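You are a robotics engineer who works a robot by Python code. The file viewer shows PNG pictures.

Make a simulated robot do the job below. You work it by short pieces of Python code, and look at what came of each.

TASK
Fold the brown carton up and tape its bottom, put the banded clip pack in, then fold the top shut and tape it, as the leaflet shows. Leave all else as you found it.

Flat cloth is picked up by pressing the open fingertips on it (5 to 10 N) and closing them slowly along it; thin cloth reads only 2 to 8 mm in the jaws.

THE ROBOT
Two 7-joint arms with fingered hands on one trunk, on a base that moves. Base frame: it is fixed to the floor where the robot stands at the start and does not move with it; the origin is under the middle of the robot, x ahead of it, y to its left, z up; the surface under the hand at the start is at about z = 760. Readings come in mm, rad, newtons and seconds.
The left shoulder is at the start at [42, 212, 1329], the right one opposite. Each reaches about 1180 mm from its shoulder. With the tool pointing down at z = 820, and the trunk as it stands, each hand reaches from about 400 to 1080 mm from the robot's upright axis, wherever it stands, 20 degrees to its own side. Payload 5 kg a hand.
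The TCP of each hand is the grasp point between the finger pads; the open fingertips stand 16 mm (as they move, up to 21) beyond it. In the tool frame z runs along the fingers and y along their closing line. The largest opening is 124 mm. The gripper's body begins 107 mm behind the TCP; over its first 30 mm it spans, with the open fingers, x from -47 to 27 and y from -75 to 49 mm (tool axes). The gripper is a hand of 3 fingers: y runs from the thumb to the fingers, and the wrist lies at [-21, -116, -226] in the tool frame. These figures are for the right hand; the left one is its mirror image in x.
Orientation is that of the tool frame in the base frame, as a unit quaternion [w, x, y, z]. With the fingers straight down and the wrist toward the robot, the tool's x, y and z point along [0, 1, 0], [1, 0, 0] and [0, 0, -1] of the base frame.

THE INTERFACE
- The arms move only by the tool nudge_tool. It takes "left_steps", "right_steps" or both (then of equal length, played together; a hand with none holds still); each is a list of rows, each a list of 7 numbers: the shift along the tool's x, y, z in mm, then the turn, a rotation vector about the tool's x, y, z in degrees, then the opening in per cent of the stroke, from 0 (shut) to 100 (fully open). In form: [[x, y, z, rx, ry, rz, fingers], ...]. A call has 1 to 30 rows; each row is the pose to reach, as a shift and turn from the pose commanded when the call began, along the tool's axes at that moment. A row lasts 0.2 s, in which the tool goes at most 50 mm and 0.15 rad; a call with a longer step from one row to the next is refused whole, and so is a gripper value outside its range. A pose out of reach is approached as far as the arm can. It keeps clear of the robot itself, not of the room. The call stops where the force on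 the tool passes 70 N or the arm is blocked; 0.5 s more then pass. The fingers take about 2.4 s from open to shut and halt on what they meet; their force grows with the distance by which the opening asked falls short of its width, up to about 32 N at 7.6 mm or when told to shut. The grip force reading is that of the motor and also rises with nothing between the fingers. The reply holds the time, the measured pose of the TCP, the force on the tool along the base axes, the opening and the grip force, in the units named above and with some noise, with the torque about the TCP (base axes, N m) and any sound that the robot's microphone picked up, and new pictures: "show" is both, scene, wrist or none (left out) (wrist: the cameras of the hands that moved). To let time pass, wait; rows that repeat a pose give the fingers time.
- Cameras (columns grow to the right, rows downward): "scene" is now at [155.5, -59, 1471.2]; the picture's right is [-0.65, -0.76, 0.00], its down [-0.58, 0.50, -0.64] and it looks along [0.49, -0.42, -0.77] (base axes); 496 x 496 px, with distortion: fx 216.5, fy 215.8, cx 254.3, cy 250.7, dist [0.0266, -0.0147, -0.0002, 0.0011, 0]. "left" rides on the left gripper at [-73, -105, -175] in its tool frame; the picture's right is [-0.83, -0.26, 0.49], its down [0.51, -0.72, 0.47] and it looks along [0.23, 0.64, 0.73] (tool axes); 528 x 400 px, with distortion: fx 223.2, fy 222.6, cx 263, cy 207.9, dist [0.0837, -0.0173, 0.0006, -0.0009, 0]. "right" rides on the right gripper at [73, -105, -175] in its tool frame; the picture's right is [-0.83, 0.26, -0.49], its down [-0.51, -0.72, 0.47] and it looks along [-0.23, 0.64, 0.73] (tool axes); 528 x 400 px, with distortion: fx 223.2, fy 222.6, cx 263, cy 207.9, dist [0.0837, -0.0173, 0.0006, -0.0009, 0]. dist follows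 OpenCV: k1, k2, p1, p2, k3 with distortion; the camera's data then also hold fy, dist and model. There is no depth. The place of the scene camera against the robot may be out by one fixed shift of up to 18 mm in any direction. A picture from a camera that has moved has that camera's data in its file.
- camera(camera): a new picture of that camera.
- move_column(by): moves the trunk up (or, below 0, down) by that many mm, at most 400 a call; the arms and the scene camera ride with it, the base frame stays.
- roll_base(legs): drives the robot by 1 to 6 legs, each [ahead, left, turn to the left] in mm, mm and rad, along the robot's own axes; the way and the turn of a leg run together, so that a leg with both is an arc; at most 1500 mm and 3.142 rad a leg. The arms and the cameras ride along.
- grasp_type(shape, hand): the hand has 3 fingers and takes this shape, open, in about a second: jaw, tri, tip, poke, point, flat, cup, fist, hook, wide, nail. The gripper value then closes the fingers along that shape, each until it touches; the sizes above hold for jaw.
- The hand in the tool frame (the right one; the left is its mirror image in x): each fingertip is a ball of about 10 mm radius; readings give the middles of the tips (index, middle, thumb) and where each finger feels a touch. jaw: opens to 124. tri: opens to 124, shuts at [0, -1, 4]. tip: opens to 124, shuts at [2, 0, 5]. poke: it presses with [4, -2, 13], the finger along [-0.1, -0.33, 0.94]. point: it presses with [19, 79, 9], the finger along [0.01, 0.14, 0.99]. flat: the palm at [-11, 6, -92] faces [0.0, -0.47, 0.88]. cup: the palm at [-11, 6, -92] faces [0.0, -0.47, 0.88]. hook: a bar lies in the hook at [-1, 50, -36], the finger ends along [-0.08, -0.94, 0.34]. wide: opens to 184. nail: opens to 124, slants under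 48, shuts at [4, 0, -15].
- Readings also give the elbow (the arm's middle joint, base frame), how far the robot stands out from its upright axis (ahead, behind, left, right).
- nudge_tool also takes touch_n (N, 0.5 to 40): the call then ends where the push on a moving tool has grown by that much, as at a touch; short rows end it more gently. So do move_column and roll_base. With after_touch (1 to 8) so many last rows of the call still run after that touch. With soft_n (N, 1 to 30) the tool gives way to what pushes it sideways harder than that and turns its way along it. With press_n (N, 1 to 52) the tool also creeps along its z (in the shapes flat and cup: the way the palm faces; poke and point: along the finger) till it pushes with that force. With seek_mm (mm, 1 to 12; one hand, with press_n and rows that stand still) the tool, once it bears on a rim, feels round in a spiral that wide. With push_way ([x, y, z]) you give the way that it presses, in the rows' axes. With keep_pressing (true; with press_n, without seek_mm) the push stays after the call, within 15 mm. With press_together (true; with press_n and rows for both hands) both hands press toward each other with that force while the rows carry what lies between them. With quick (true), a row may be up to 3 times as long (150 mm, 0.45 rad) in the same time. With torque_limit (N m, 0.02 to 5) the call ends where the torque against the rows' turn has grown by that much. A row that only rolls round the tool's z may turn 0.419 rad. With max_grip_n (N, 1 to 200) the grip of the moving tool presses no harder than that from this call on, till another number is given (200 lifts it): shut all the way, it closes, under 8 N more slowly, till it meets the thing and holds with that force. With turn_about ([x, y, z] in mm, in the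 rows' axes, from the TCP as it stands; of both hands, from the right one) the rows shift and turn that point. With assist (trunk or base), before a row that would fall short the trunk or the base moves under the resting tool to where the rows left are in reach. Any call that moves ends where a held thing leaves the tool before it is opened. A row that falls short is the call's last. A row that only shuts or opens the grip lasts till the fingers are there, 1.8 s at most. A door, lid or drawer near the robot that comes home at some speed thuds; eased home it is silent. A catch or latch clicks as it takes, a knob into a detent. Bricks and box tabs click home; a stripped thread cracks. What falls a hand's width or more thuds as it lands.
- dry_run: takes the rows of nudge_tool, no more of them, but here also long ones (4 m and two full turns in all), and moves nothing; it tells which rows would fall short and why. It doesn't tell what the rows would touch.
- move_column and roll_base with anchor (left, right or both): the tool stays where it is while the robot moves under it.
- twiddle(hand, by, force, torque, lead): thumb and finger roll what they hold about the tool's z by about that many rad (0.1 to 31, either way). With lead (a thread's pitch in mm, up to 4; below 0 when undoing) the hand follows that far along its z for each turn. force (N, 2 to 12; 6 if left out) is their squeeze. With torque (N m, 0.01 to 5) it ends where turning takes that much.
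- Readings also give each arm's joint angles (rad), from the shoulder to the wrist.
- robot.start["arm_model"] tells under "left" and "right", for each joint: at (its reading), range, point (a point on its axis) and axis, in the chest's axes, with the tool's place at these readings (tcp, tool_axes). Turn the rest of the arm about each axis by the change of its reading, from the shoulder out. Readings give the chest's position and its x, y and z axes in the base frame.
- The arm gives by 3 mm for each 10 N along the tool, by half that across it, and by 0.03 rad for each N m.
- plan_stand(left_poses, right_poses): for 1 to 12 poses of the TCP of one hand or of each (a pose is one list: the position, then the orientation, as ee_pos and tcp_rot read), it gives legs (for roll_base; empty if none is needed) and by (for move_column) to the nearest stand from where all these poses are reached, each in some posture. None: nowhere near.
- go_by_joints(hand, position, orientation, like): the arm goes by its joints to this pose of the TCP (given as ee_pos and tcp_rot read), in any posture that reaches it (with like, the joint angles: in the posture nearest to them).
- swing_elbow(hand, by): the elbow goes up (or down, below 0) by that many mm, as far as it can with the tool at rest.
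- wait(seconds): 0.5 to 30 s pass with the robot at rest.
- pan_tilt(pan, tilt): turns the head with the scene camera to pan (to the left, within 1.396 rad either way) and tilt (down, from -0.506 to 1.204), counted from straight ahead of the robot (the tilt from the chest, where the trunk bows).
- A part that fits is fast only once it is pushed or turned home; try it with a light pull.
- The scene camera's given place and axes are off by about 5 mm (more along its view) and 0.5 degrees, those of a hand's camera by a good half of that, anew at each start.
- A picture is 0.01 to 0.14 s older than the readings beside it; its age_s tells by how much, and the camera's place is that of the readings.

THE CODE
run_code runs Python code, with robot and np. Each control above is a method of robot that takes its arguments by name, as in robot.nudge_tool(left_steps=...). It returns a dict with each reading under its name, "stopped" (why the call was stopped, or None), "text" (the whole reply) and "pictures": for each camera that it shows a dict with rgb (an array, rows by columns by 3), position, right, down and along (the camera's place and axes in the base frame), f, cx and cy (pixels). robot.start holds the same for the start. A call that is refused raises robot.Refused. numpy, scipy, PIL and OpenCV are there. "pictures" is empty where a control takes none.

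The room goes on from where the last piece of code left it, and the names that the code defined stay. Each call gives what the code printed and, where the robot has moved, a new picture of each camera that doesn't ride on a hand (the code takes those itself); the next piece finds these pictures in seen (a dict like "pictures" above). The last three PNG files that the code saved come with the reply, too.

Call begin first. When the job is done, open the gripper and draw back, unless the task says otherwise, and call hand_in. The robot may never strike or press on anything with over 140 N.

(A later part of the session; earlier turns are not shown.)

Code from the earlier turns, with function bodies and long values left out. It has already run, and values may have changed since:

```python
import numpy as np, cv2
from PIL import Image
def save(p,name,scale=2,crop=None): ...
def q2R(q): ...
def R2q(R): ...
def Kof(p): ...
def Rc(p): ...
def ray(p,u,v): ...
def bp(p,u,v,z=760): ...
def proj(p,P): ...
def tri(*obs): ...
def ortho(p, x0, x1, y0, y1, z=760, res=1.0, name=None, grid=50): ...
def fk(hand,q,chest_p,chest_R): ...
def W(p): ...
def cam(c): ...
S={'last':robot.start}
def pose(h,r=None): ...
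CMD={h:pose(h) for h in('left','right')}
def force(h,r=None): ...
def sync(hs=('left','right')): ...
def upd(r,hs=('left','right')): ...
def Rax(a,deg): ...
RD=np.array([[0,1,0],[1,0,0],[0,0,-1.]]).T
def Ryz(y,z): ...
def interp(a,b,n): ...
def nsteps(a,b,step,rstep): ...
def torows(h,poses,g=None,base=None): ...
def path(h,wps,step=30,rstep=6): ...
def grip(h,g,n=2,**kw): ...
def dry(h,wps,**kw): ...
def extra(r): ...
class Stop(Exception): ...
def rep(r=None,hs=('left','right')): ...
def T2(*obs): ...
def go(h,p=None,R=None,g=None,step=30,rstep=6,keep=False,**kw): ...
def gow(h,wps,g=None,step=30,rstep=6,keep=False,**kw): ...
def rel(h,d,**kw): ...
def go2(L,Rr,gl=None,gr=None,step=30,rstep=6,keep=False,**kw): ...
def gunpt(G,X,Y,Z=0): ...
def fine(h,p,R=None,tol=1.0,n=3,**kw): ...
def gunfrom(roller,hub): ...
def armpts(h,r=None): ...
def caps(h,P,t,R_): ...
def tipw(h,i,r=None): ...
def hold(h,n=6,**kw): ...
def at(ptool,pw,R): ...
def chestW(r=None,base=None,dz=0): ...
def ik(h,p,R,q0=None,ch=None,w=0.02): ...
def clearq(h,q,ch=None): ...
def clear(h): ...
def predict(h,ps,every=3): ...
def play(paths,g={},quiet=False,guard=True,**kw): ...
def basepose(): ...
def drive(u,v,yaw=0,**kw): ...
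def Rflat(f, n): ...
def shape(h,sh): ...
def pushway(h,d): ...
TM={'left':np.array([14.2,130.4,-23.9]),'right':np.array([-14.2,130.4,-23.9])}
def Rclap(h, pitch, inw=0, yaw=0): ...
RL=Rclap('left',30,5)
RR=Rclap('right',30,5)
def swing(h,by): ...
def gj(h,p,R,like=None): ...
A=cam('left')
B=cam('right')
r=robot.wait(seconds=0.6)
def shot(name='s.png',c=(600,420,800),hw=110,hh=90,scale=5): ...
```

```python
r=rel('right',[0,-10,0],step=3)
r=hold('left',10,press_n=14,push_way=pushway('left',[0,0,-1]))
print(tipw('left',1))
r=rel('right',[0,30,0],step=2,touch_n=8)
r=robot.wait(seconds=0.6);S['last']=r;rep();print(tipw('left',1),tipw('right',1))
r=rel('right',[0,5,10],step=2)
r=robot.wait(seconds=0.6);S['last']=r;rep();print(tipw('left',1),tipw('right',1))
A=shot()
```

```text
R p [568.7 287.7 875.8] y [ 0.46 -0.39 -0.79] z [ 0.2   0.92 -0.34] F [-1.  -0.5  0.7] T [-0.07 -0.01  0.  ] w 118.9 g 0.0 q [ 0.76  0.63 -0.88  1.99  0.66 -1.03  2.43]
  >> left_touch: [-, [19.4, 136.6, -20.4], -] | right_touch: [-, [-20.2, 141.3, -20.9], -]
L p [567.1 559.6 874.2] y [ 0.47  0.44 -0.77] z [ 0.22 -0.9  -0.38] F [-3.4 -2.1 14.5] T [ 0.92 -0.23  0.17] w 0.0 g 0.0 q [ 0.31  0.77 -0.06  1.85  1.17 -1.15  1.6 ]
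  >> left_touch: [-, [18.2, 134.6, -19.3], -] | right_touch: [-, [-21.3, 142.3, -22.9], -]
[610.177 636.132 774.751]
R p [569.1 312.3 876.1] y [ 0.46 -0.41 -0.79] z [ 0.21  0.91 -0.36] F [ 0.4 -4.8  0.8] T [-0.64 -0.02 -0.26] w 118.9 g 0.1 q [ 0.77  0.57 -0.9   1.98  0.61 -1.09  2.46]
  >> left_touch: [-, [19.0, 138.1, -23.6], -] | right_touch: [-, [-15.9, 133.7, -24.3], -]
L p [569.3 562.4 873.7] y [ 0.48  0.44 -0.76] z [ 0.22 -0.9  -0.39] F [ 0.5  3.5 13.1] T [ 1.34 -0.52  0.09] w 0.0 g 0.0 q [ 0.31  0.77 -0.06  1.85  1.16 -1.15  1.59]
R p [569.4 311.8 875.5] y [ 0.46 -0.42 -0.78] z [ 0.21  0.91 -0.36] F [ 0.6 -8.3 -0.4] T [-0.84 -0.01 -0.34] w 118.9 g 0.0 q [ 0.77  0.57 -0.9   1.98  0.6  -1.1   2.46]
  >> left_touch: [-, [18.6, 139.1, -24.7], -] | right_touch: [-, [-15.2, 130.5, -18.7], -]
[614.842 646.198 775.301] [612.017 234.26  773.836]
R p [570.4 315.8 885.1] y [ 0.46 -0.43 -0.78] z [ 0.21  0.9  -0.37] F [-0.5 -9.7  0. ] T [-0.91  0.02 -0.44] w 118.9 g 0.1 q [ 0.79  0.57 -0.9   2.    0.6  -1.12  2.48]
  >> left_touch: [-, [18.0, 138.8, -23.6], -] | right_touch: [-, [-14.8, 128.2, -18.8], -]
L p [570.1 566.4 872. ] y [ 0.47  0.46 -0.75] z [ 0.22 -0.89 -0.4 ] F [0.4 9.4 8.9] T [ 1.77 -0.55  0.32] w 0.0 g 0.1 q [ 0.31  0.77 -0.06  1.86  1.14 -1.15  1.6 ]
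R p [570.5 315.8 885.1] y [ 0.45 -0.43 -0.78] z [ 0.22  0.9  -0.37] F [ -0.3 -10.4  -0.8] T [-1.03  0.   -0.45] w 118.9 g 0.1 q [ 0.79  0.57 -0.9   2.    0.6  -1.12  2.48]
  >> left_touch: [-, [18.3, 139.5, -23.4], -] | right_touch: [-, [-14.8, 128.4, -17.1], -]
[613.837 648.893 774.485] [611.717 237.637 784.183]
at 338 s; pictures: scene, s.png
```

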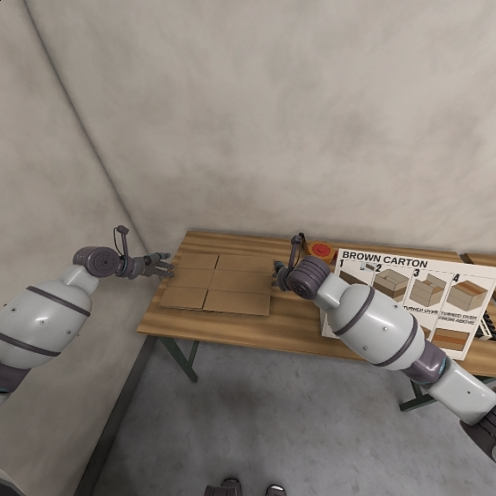

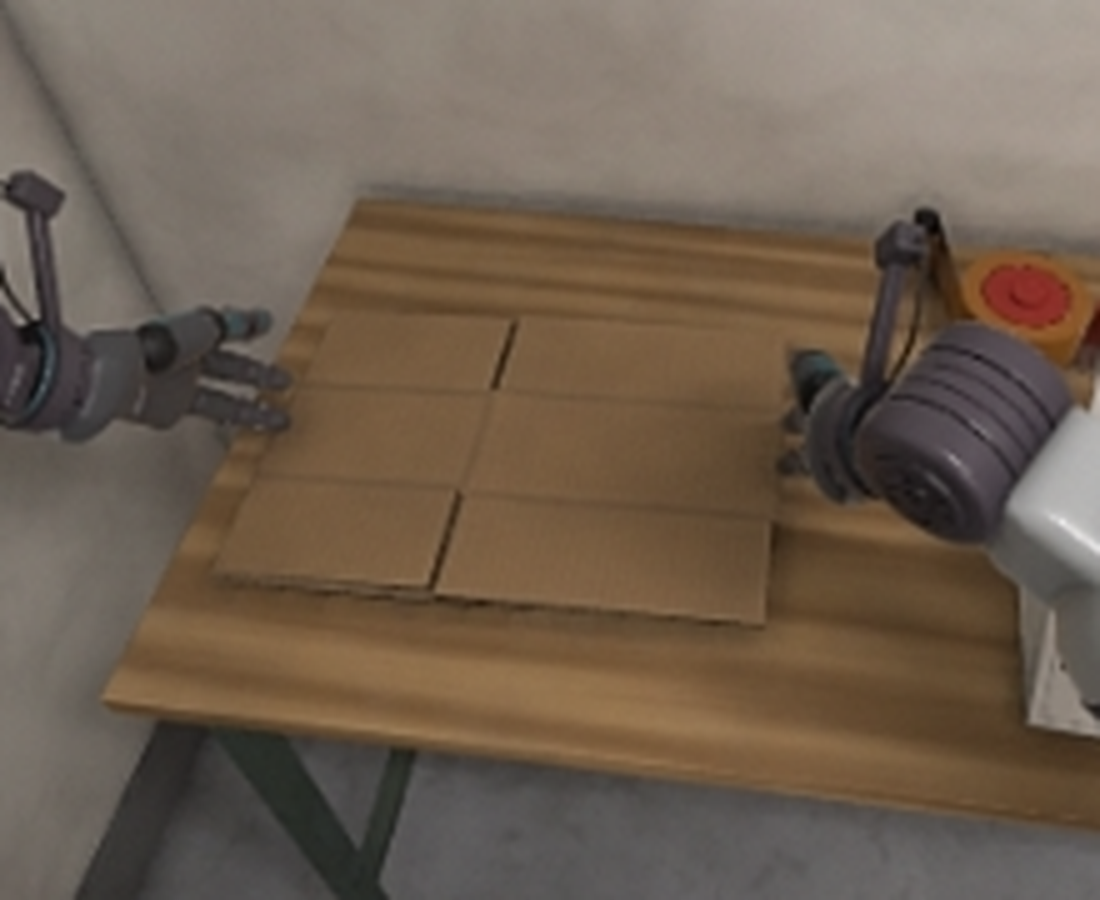

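```python
def both(dl,dr,step=2,**kw):
    return go2((CMD['left'][0]+np.array(dl,float),None),(CMD['right'][0]+np.array(dr,float),None),step=step,keep=True,**kw)
def wait(s=0.6,pr=True):
    r=robot.wait(seconds=s);S['last']=r
    if pr: rep()
    return r
for i in range(2):
    r=both([0,-4,-4],[0,5,1],quiet=True);r=wait();print(tipw('left',1),tipw('right',1))
A=shot()
```

```text
L p [569.5 563.2 868.4] y [ 0.47  0.47 -0.74] z [ 0.23 -0.88 -0.42] F [ 2.4 12.4 12.1] T [ 2.29 -0.68  0.44] w 0.0 g 0.0 q [ 0.31  0.77 -0.07  1.86  1.12 -1.14  1.62]
R p [568.1 318.6 887.2] y [ 0.45 -0.44 -0.78] z [ 0.22  0.9  -0.38] F [ -1.  -13.5   0.6] T [-1.36  0.05 -0.55] w 118.9 g 0.0 q [ 0.79  0.56 -0.91  2.    0.59 -1.14  2.49]
  >> left_touch: [-, [17.9, 139.1, -22.7], -] | right_touch: [-, [-15.1, 129.4, -19.0], -]
[613.907 648.497 772.884] [609.851 238.55  786.684]
L p [568.1 561.8 866.6] y [ 0.47  0.49 -0.73] z [ 0.24 -0.87 -0.43] F [ 0.2 15.5 15. ] T [ 2.95 -0.7   0.78] w 0.0 g 0.0 q [ 0.3   0.77 -0.08  1.87  1.08 -1.14  1.64]
R p [570.8 319.8 887.6] y [ 0.45 -0.46 -0.77] z [ 0.23  0.89 -0.4 ] F [ -0.8 -19.1   0.4] T [-1.93 -0.04 -0.81] w 118.9 g 0.1 q [ 0.8   0.55 -0.91  2.    0.56 -1.17  2.5 ]
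  >> left_touch: [-, [17.2, 140.0, -23.2], -] | right_touch: [-, [-15.1, 128.5, -19.2], -]
[612.552 649.059 772.775] [611.15  237.157 789.281]
at 341 s; pictures: scene, s.png
```

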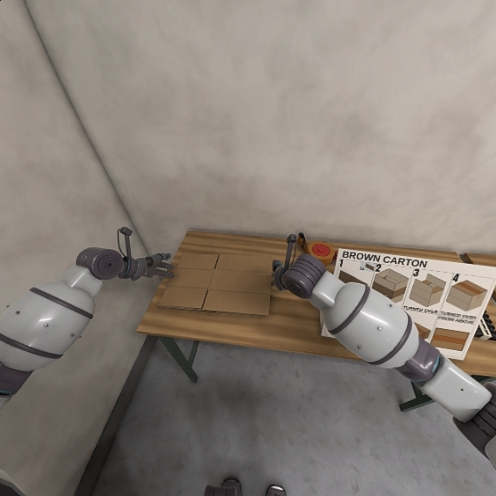

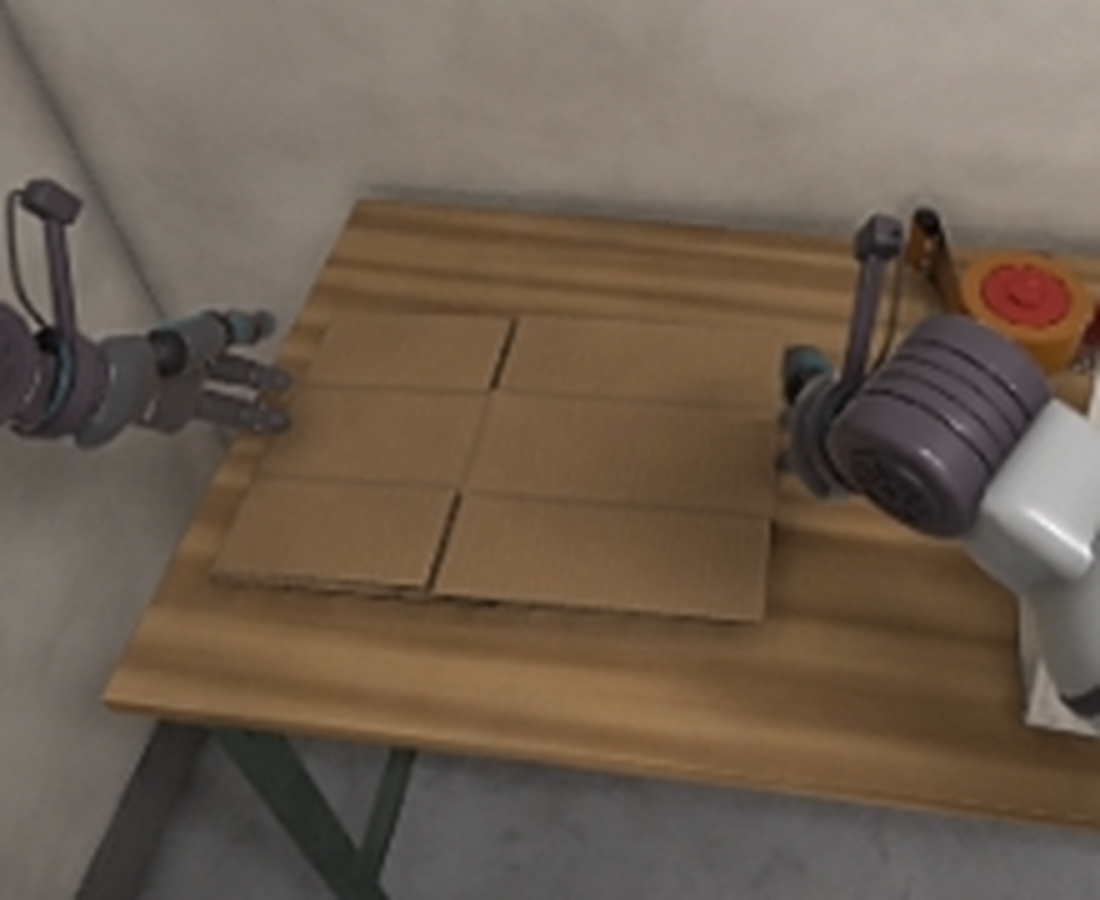

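```python
r=both([0,4,3],[0,-10,-8],quiet=True)
r=both([0,6,5],[0,-12,-4],quiet=True);wait()
r=both([0,10,10],[0,-10,5],step=4,quiet=True)
r=both([0,0,100],[0,20,110],step=20)
shape('right','jaw')
# camera looks along tool (-0.27,0.48,1.02)-ish; put the tool pointing forward-down
Rv=Ryz([0.7,0,0.7],[0.7,0,-0.7])
print(predict('right',path('right',[([430,350,850],Rv)])))
```

```text
L p [568.  566.7 870.8] y [ 0.47  0.45 -0.76] z [ 0.23 -0.89 -0.4 ] F [-0.8  7.1  9.6] T [ 1.55 -0.35  0.36] w 0.0 g 0.0 q [ 0.31  0.78 -0.06  1.85  1.15 -1.15  1.6 ]
R p [568.7 306.8 876.3] y [ 0.46 -0.42 -0.79] z [ 0.21  0.91 -0.36] F [-0.6 -5.1  0.5] T [-0.61  0.03 -0.29] w 118.9 g 0.1 q [ 0.76  0.58 -0.89  1.98  0.61 -1.09  2.45]
  >> left_touch: [-, [17.9, 137.6, -19.0], -] | right_touch: [-, [-14.8, 127.7, -15.9], -]
L p [568.9 573.9 976.1] y [ 0.46  0.41 -0.79] z [ 0.2  -0.91 -0.36] F [ 0.8 -0.5  0.3] T [-0.01  0.01  0.  ] w 0.0 g 0.1 q [ 0.38  0.85  0.    1.94  1.28 -1.28  1.7 ]
R p [569.1 317.8 992.5] y [ 0.46 -0.4  -0.79] z [ 0.2   0.92 -0.34] F [-0.6  0.4 -0.2] T [0.03 0.04 0.01] w 118.9 g 0.0 q [ 0.89  0.58 -0.84  2.11  0.72 -1.27  2.52]
({'leaf': 148, 'lwall': 522, 'wall': 376, 'table': 138}, np.float64(0.007173015778037241), array([ 1.156,  0.322, -1.963,  2.046, -0.686, -1.922,  1.778]))
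at 350 s; pictures: scene
```

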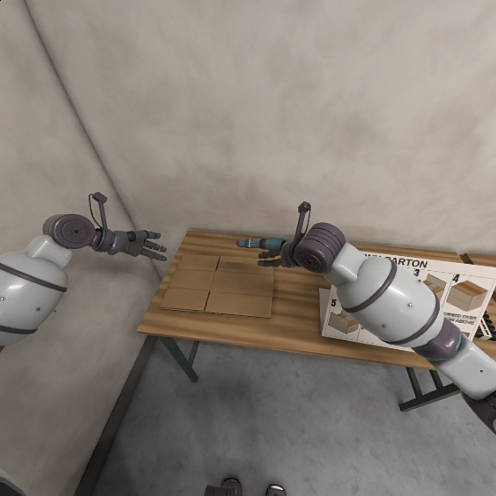

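```python
r=go('right',[560,330,950],Rax('z',20)@Rv,g=0)
r=go('right',[560,370,830],Rax('z',20)@Rv,step=20);print(clear('right'))
B=cam('right');save(B,'a.png');print(B['position'])
def planeview(p,o,ex,ey,w,h,res,name=None,grid=0):
    # o: top-left corner, ex: picture right, ey: picture down
    a,b=np.meshgrid(np.arange(0,w,res),np.arange(0,h,res))
    P=np.array(o,float)+a.ravel()[:,None]*np.array(ex,float)+b.ravel()[:,None]*np.array(ey,float)
    C=(P-np.array(p['position']))@Rc(p).T
    uv=proj(p,P);uv[(C[:,2]<1)|(np.hypot(C[:,0],C[:,1])>1.75*C[:,2])]=-1
    uv=uv.reshape(a.shape+(2,)).astype(np.float32);im=cv2.remap(p['rgb'],uv[...,0],uv[...,1],cv2.INTER_CUBIC).copy()
    if grid:
        ov=im.copy()
        for x in np.arange(0,w,grid): cv2.line(ov,(int(x/res),0),(int(x/res),im.shape[0]),(0,255,255),1)
        for y in np.arange(0,h,grid): cv2.line(ov,(0,int(y/res)),(im.shape[1],int(y/res)),(0,255,255),1)
        im=cv2.addWeighted(im,0.8,ov,0.2,0)
    if name: Image.fromarray(im).save(name)
    return im
planeview(B,[478,660,800],[0,-1,0],[0,0,-1],450,60,0.35,'b.png',20);
```

```text
R p [559.7 328.7 948.3] y [0.66 0.24 0.71] z [ 0.67  0.24 -0.71] F [0.1 0.1 0.3] T [ 0.02 -0.01 -0.01] w 16.6 g 0.1 q [ 1.19  0.62 -1.6   2.13 -0.57 -1.21  1.58]
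R p [559.6 371.5 832.1] y [0.67 0.24 0.7 ] z [ 0.66  0.25 -0.71] F [0.2 0.2 0.1] T [ 0.01 -0.02  0.04] w 0.0 g 32.1 q [ 1.08  0.5  -1.66  1.88 -0.74 -1.15  1.72]
{'leaf': 133, 'wall': 409, 'lwall': 573, 'table': 98, 'elbow': array([ 293., -159., 1019.])}
[348.538 371.58  880.6  ]
at 356 s; pictures: scene, a.png, b.png
```

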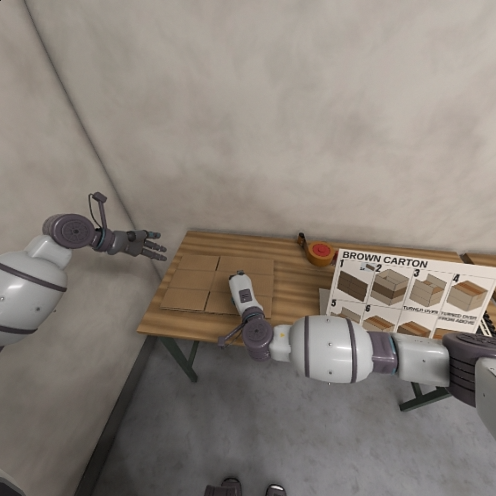

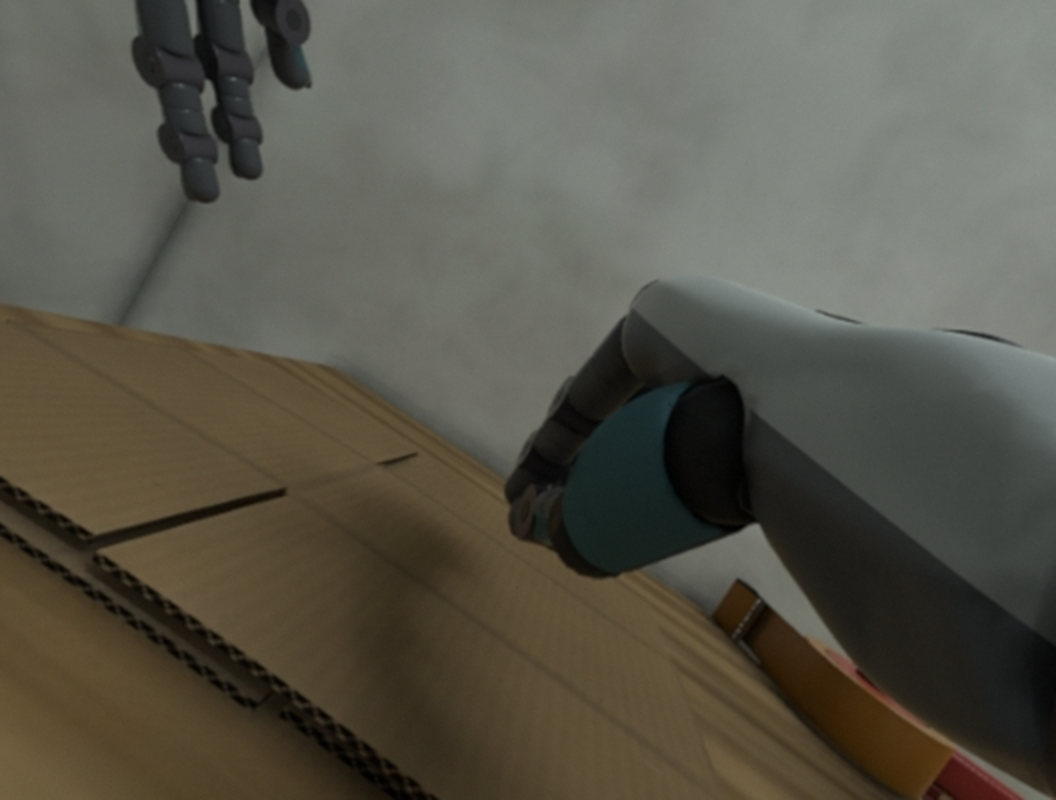

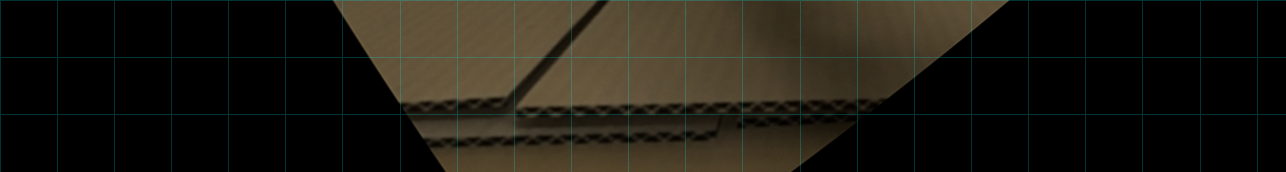

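```python
r=go('right',[600,380,900],Rax('z',45)@RD)
r=drive(-170,225,0)
a=np.radians(22);RLf=Rax('z',-10)@Rflat([np.cos(a),0,-np.sin(a)],[0,0,-1])
r=go('right',[630,440,850],Rax('z',45)@RD);print(clear('right'))
r=go('left',at(TM['left'],[440,540,900],RLf),RLf);print(clear('left'))
B=cam('right');ortho(B,440,800,180,720,773,0.6,'b.png',50);A=shot()
```

```text
R p [598.4 377.1 899.6] y [0.71 0.7  0.  ] z [ 0.  0. -1.] F [ 0.1 -0.5  0.2] T [-0.03 -0.01 -0.04] w 0.0 g 31.8 q [ 1.73  0.43 -1.84  1.78  0.85 -0.8   0.91]
base [-172.  224.] 0.9 None ['stops so far: 6, the hardest at 83 N']
R p [631.1 439.9 848.8] y [0.71 0.7  0.  ] z [ 0.  0. -1.] F [0.3 0.2 0. ] T [-0.01 -0.02 -0.02] w 0.0 g 31.8 q [ 1.67  0.14 -1.84  1.17  1.18 -0.62  0.51]
{'leaf': 145, 'wall': 256, 'lwall': 501, 'table': 164, 'elbow': array([ 341.,   -8., 1226.])}
L p [314.3 548.5 865.7] y [ 0.98 -0.17  0.1 ] z [ 0.1  -0.02 -0.99] F [-0.6  0.3 -0.4] T [ 0.01 -0.01  0.02] w 0.0 g 0.1 q [ 0.02  1.13 -0.21  2.32  0.44 -0.91  0.74]
   clearance left {'leaf': 510, 'wall': 596, 'lwall': 32, 'table': 999, 'elbow': array([-164.,  868., 1119.])}
{'leaf': 510, 'wall': 596, 'lwall': 32, 'table': 999, 'elbow': array([-164.,  868., 1119.])}
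at 366 s; pictures: scene, b.png, s.png
```

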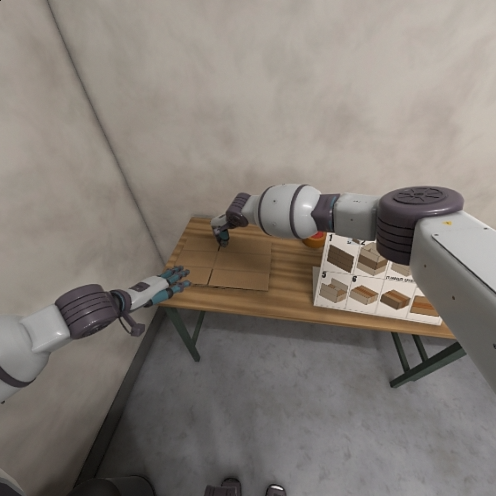

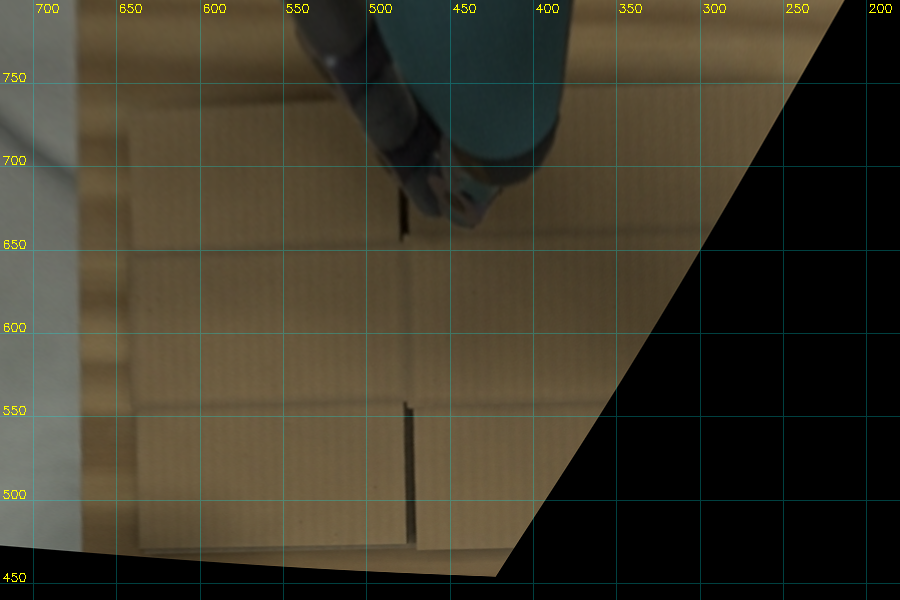

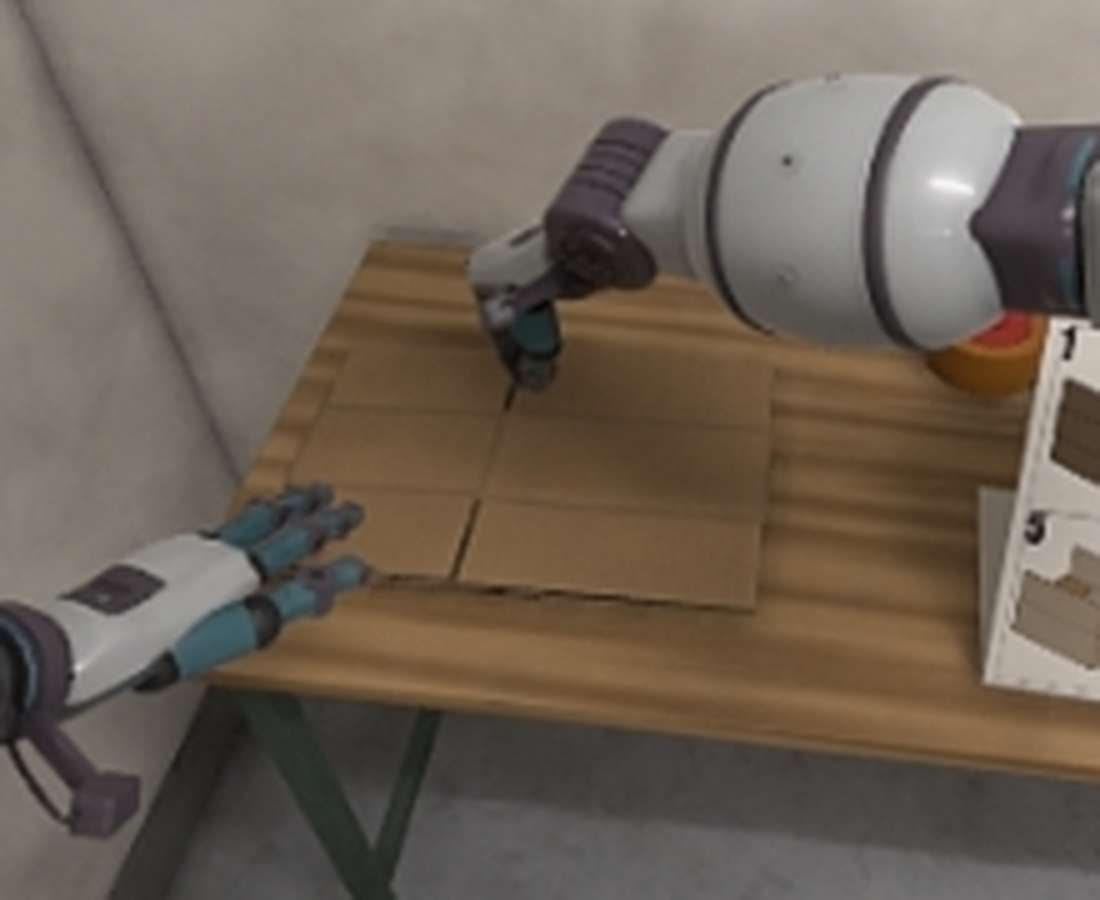

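```python
swing('left',-150)
r=go('right',[610,450,805],None,step=15)
r=go('right',[610,450,775],None,step=5,touch_n=3)
r=hold('right',6,press_n=12)
RLf=Rflat([np.cos(a),0,-np.sin(a)],[0,0,-1])
r=go('left',at(TM['left'],[445,515,795],RLf),RLf,step=20);print(clear('left'))
r=go('left',at(TM['left'],[445,515,760],RLf),RLf,step=4,touch_n=2);print(tipw('left',1),tipw('left',0))
r=rel('left',[25,0,1.5],step=2,touch_n=2);print(tipw('left',1))
save(cam('right'),'b.png',4,(0,150,264,400))
```

```text
left swing None [] {'leaf': 511, 'wall': 596, 'lwall': 143, 'table': 999, 'elbow': array([-221.,  757.,  983.])} [-0.04  0.73  0.06  2.32  0.54 -1.12  0.29]
R p [609.8 452.5 805.2] y [0.7  0.71 0.  ] z [ 0.  0. -1.] F [ 0.1  0.4 -0.6] T [ 0.01 -0.04  0.02] w 0.0 g 32.0 q [ 1.61  0.11 -1.86  1.16  1.1  -0.59  0.58]
R p [607.8 448.8 789.5] y [0.7  0.71 0.  ] z [ 0.  0. -1.] F [0.2 0.7 0.4] T [0.03 0.04 0.04] w 0.0 g 32.0 q [ 1.59  0.11 -1.86  1.14  1.08 -0.58  0.57]
  >> stopped in row 6 (right hand): the force on the tool changed by as much as was asked; the commanded pose now lies on the row's line, as far along as the tool got
R p [608.4 449.4 788.7] y [0.71 0.71 0.01] z [ 0.    0.01 -1.  ] F [ 0.8 -2.  12.6] T [0.15 0.01 0.01] w 0.0 g 32.1 q [ 1.58  0.11 -1.86  1.14  1.08 -0.57  0.57]
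L p [319.8 502.3 758.3] y [ 0.99 -0.    0.1 ] z [ 0.1   0.   -0.99] F [-0.1  0.8 -0.2] T [0.   0.   0.01] w 0.0 g 0.1 q [-0.03  0.48 -0.1   2.19  0.16 -1.06  0.38]
{'leaf': 436, 'wall': 593, 'lwall': 246, 'table': 999, 'elbow': array([-238.,  654.,  916.])}
L p [318.5 500.7 728.7] y [0.99 0.   0.12] z [ 0.12  0.   -0.99] F [-0.1 -0.1  1.4] T [ 0.02 -0.16  0.07] w 0.0 g 0.0 q [-0.05  0.46 -0.11  2.13  0.13 -0.98  0.38]
  >> left_touch: [-, [14.5, 129.6, -16.4], -] | stopped in row 10 (left hand): the force on the tool changed by as much as was asked; the commanded pose now lies on the row's line, as far along as the tool got
[446.25  516.048 768.305] [433.342 484.942 772.802]
L p [324.8 500.5 729.2] y [0.99 0.   0.12] z [ 0.12 -0.   -0.99] F [-0.5 -0.4  1.4] T [-0.01 -0.15  0.01] w 0.0 g 0.0 q [-0.03  0.46 -0.11  2.13  0.13 -0.99  0.38]
  >> left_touch: [-, [14.7, 130.1, -14.5], -] | stopped in row 5 (left hand): the force on the tool changed by as much as was asked; the commanded pose now lies on the row's line, as far along as the tool got
[452.536 515.887 768.617]
at 378 s; pictures: scene, b.png
```

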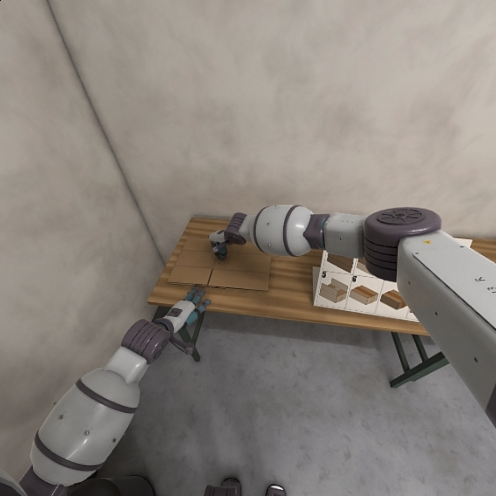

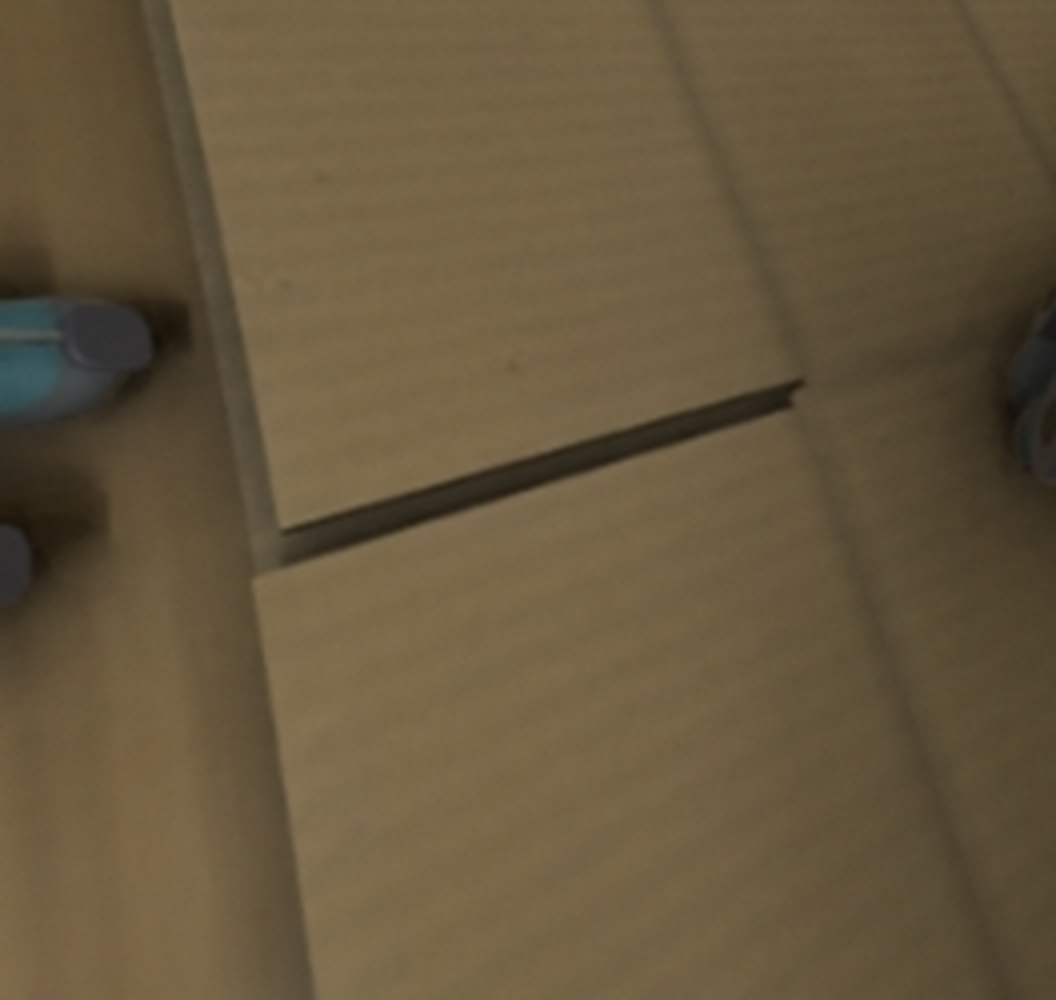

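```python
r=rel('left',[-3,0,5],step=3,quiet=True)
r=rel('left',[0,-65,0],step=15,quiet=True)
r=rel('left',[0,0,-12],step=2,touch_n=2);print(tipw('left',1))
r=rel('left',[0,0,1],step=2,quiet=True)
ims=[]
for i in range(4):
    r=rel('left',[4,0,0],step=2,quiet=True);r=wait(0.5,False);print(tipw('left',1),force('left'),r.get('left_touch'))
    if force('left')[0]<-2.5: break
save(cam('right'),'b.png',4,(0,150,264,400))
```

```text
L p [322.2 436.6 727.2] y [ 0.99 -0.    0.12] z [ 0.12  0.   -0.99] F [-0.1  0.8  3.8] T [ 0.03 -0.3  -0.03] w 0.0 g 0.1 q [-0.01  0.35 -0.2   2.14 -0.   -1.03  0.39]
  >> left_touch: [-, [15.4, 131.1, -17.6], -] | stopped in row 6 (left hand): the force on the tool changed by as much as was asked; the commanded pose now lies on the row's line, as far along as the tool got
[450.223 451.129 767.712]
[452.744 451.153 767.263] [-1.737 -0.513  2.6  ] [None, [14.0, 129.4, -15.6], None]
[455.815 451.599 767.111] [-0.429  0.127  2.9  ] [None, [14.7, 130.4, -15.7], None]
[460.513 450.726 767.087] [0.022 1.02  2.3  ] [None, [15.1, 129.8, -16.0], None]
[464.21  450.137 767.102] [-0.749  0.781  3.8  ] [None, [14.9, 129.9, -16.5], None]
at 388 s; pictures: scene, b.png
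```

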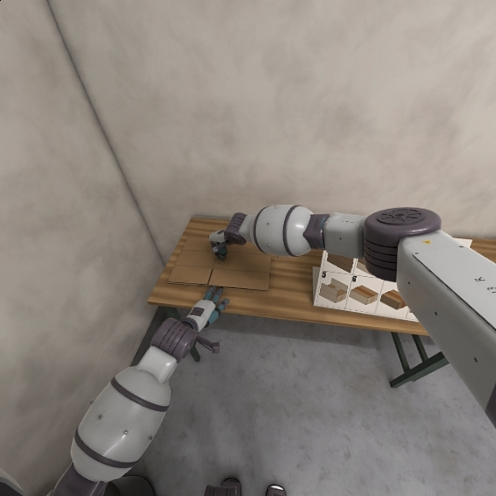

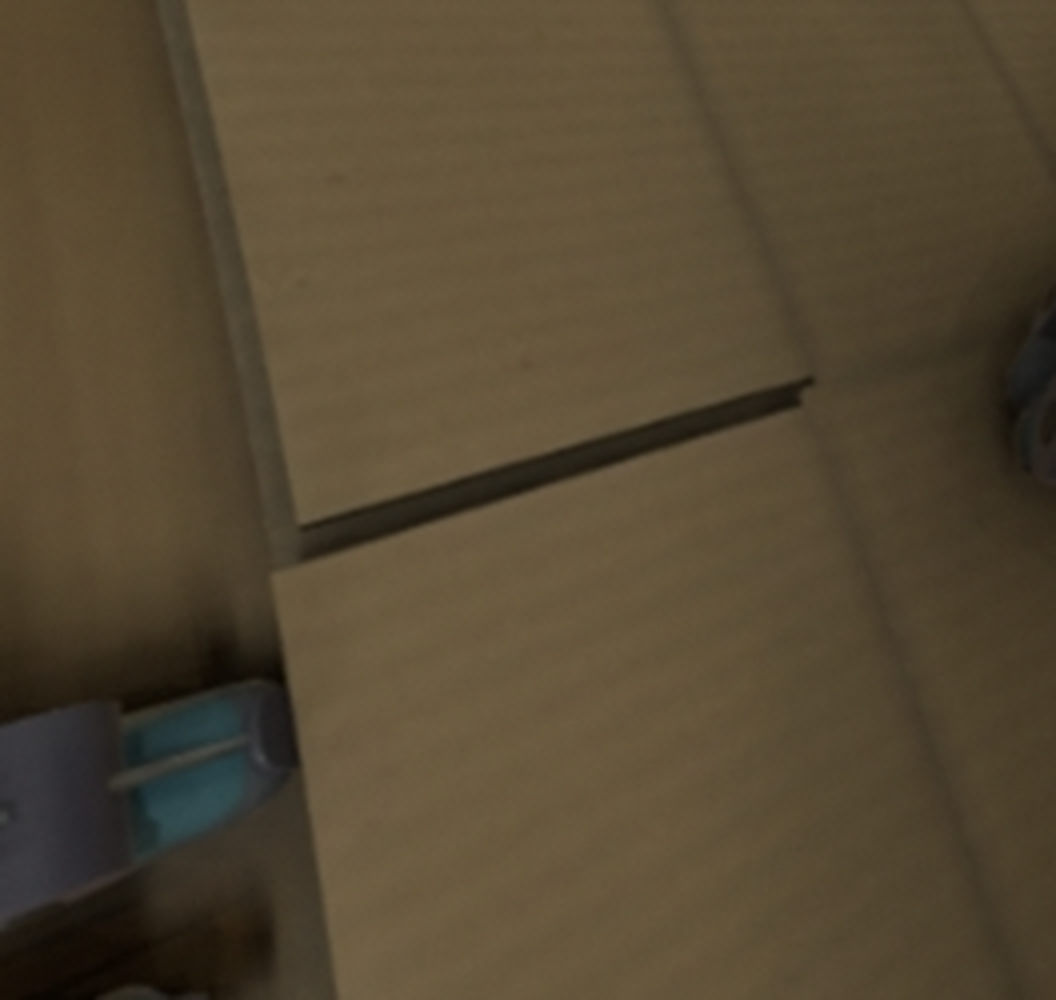

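```python
ims=[]
for d in([2,0,5],[3,0,3],[5,0,0]):
    r=rel('left',d,step=1.5,quiet=True);r=wait(0.5,False);print(tipw('left',1),force('left'),r.get('left_touch'),force('right'))
    ims.append(cam('right')['rgb'][220:400,0:230])
save(np.hstack(ims),'b.png',2.2);A=shot()
```

```text
[466.259 449.809 767.967] [-0.225 -0.446  1.9  ] [None, [16.2, 129.5, -14.2], None] [0.138 0.939 0.5  ]
[469.653 448.415 773.611] [-0.477  1.54  -0.5  ] None [-0.102 -1.136  0.8  ]
[475.047 449.409 771.88 ] [-0.26 -0.25  0.8 ] None [-0.116  0.081 -0.4  ]
at 393 s; pictures: scene, b.png, s.png
```

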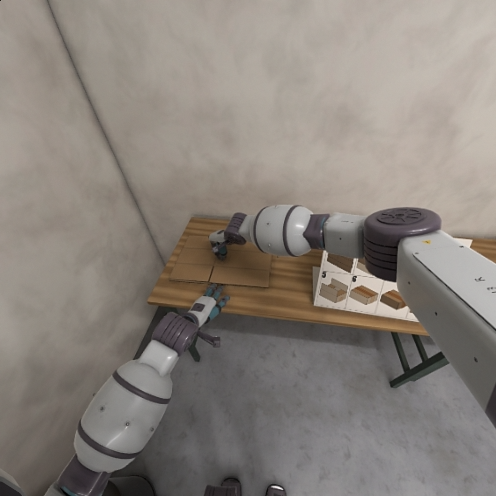

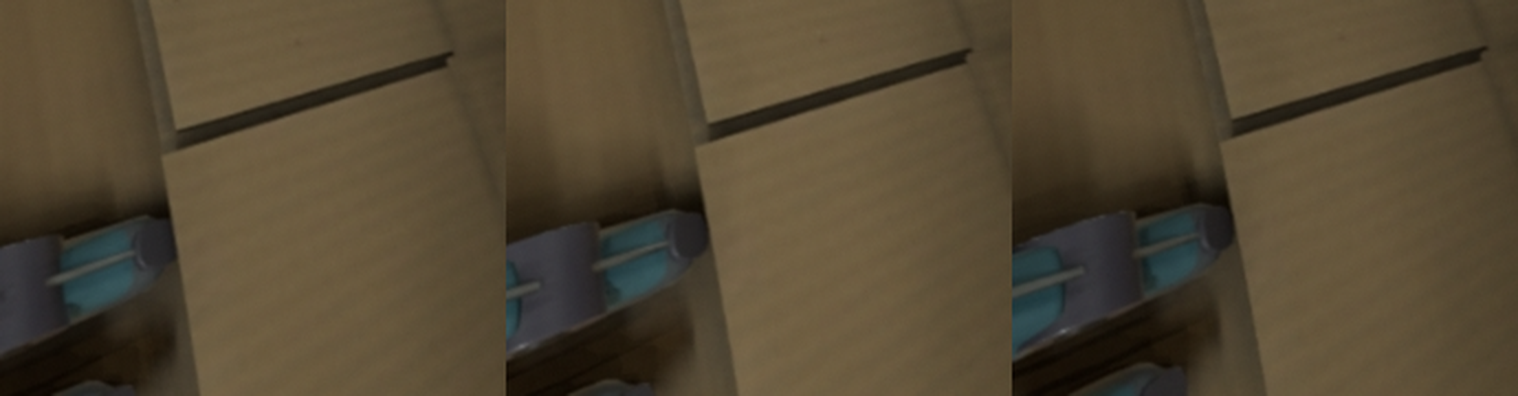

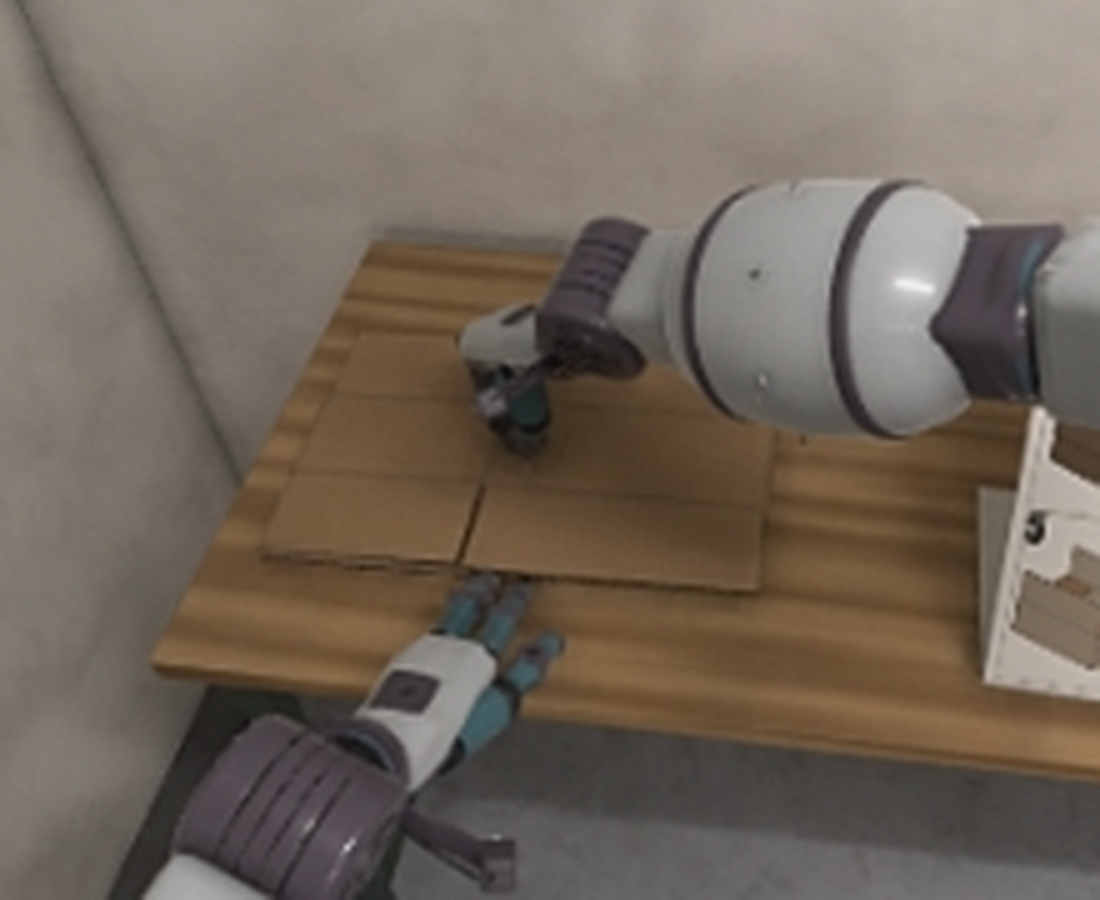

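```python
sync(['right'])
r=hold('right',6,press_n=14,keep_pressing=True)
r=rel('left',[-4,0,-3],step=2,quiet=True)
ims=[]
for d in([4,0,0],[3,0,0],[2,0,4],[2,0,4]):
    r=rel('left',d,step=1.5,quiet=True);r=wait(0.5,False);print(tipw('left',1),force('left'),r.get('left_touch'),force('right'))
    ims.append(cam('right')['rgb'][220:400,20:200])
save(np.hstack(ims),'b.png',2.2)
```

```text
R p [610.9 449.8 788.9] y [0.7  0.71 0.01] z [ 0.    0.02 -1.  ] F [-1.3 -2.2 13.1] T [0.16 0.01 0.  ] w 0.0 g 31.8 q [ 1.58  0.11 -1.85  1.13  1.08 -0.56  0.56]
[476.056 449.397 770.241] [ 0.418 -0.637 -0.2  ] None [-0.17  -2.468 13.9  ]
[475.861 450.025 768.848] [-3.671 -1.06   0.3  ] [None, [19.5, 138.2, -23.1], None] [ 0.477 -1.54  12.   ]
[478.896 449.321 771.99 ] [-3.091 -1.465 -1.5  ] [None, [17.3, 138.0, -24.6], None] [ 0.242 -2.496 13.3  ]
[481.202 450.995 779.294] [-8.994 -1.399 -0.6  ] [None, [16.4, 140.5, -27.5], None] [ 3.326 -0.423 13.8  ]
at 402 s; pictures: scene, b.png
```

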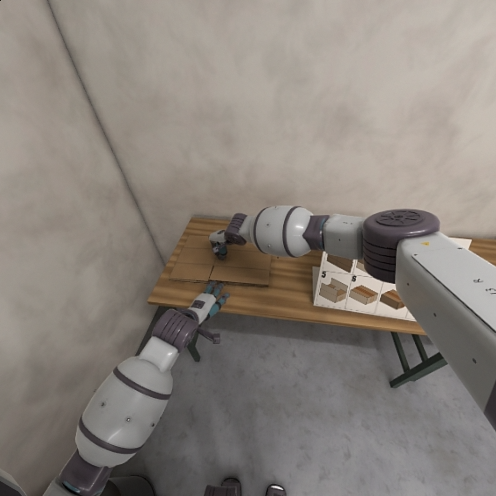

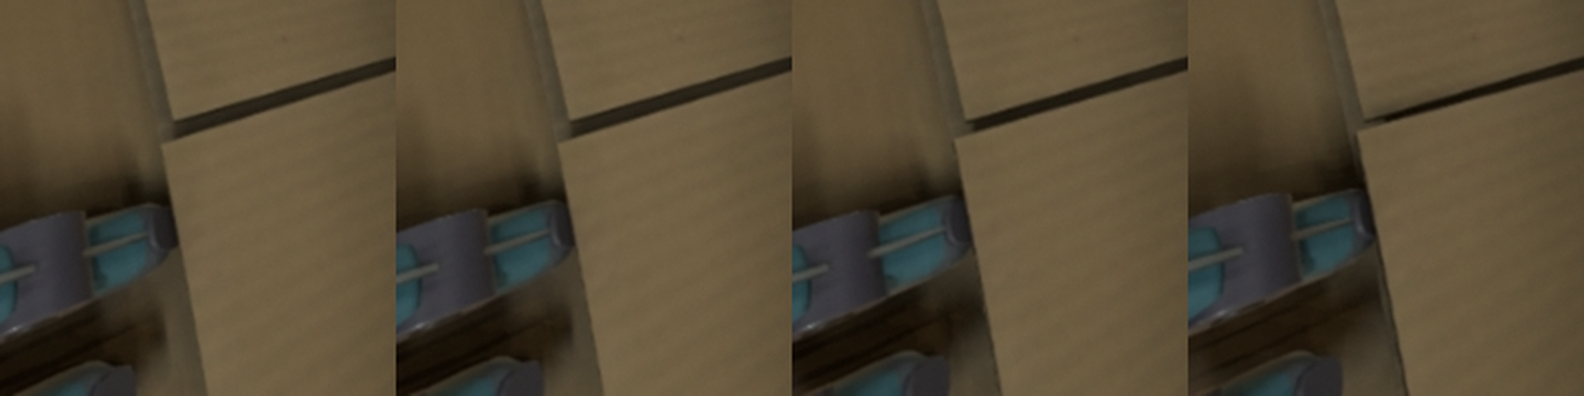

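```python
ims=[]
for d in([0,0,8],[2,0,8],[4,0,8],[6,0,6]):
    r=rel('left',d,step=2,quiet=True);r=wait(0.5,False);print(tipw('left',1),force('left'),r.get('left_touch'),force('right'))
    ims.append(cam('right')['rgb'][200:400,0:180])
save(np.hstack(ims),'b.png',2.2);A=shot()
```

```text
[483.081 450.498 786.382] [-5.931 -0.346 -1.8  ] [None, [16.2, 141.3, -27.8], None] [ 3.958 -1.123 13.6  ]
[485.315 450.188 794.405] [-4.982  0.027 -2.7  ] [None, [17.2, 140.6, -28.5], None] [ 2.707 -0.94  14.5  ]
[489.412 450.868 805.698] [-6.546  0.256 -1.2  ] [None, [15.3, 142.4, -30.7], None] [ 5.157 -1.011 14.5  ]
[495.023 450.966 805.106] [-5.08   0.009 -2.8  ] [None, [16.2, 138.6, -30.4], None] [ 3.554 -1.703 14.4  ]
at 410 s; pictures: scene, b.png, s.png
```

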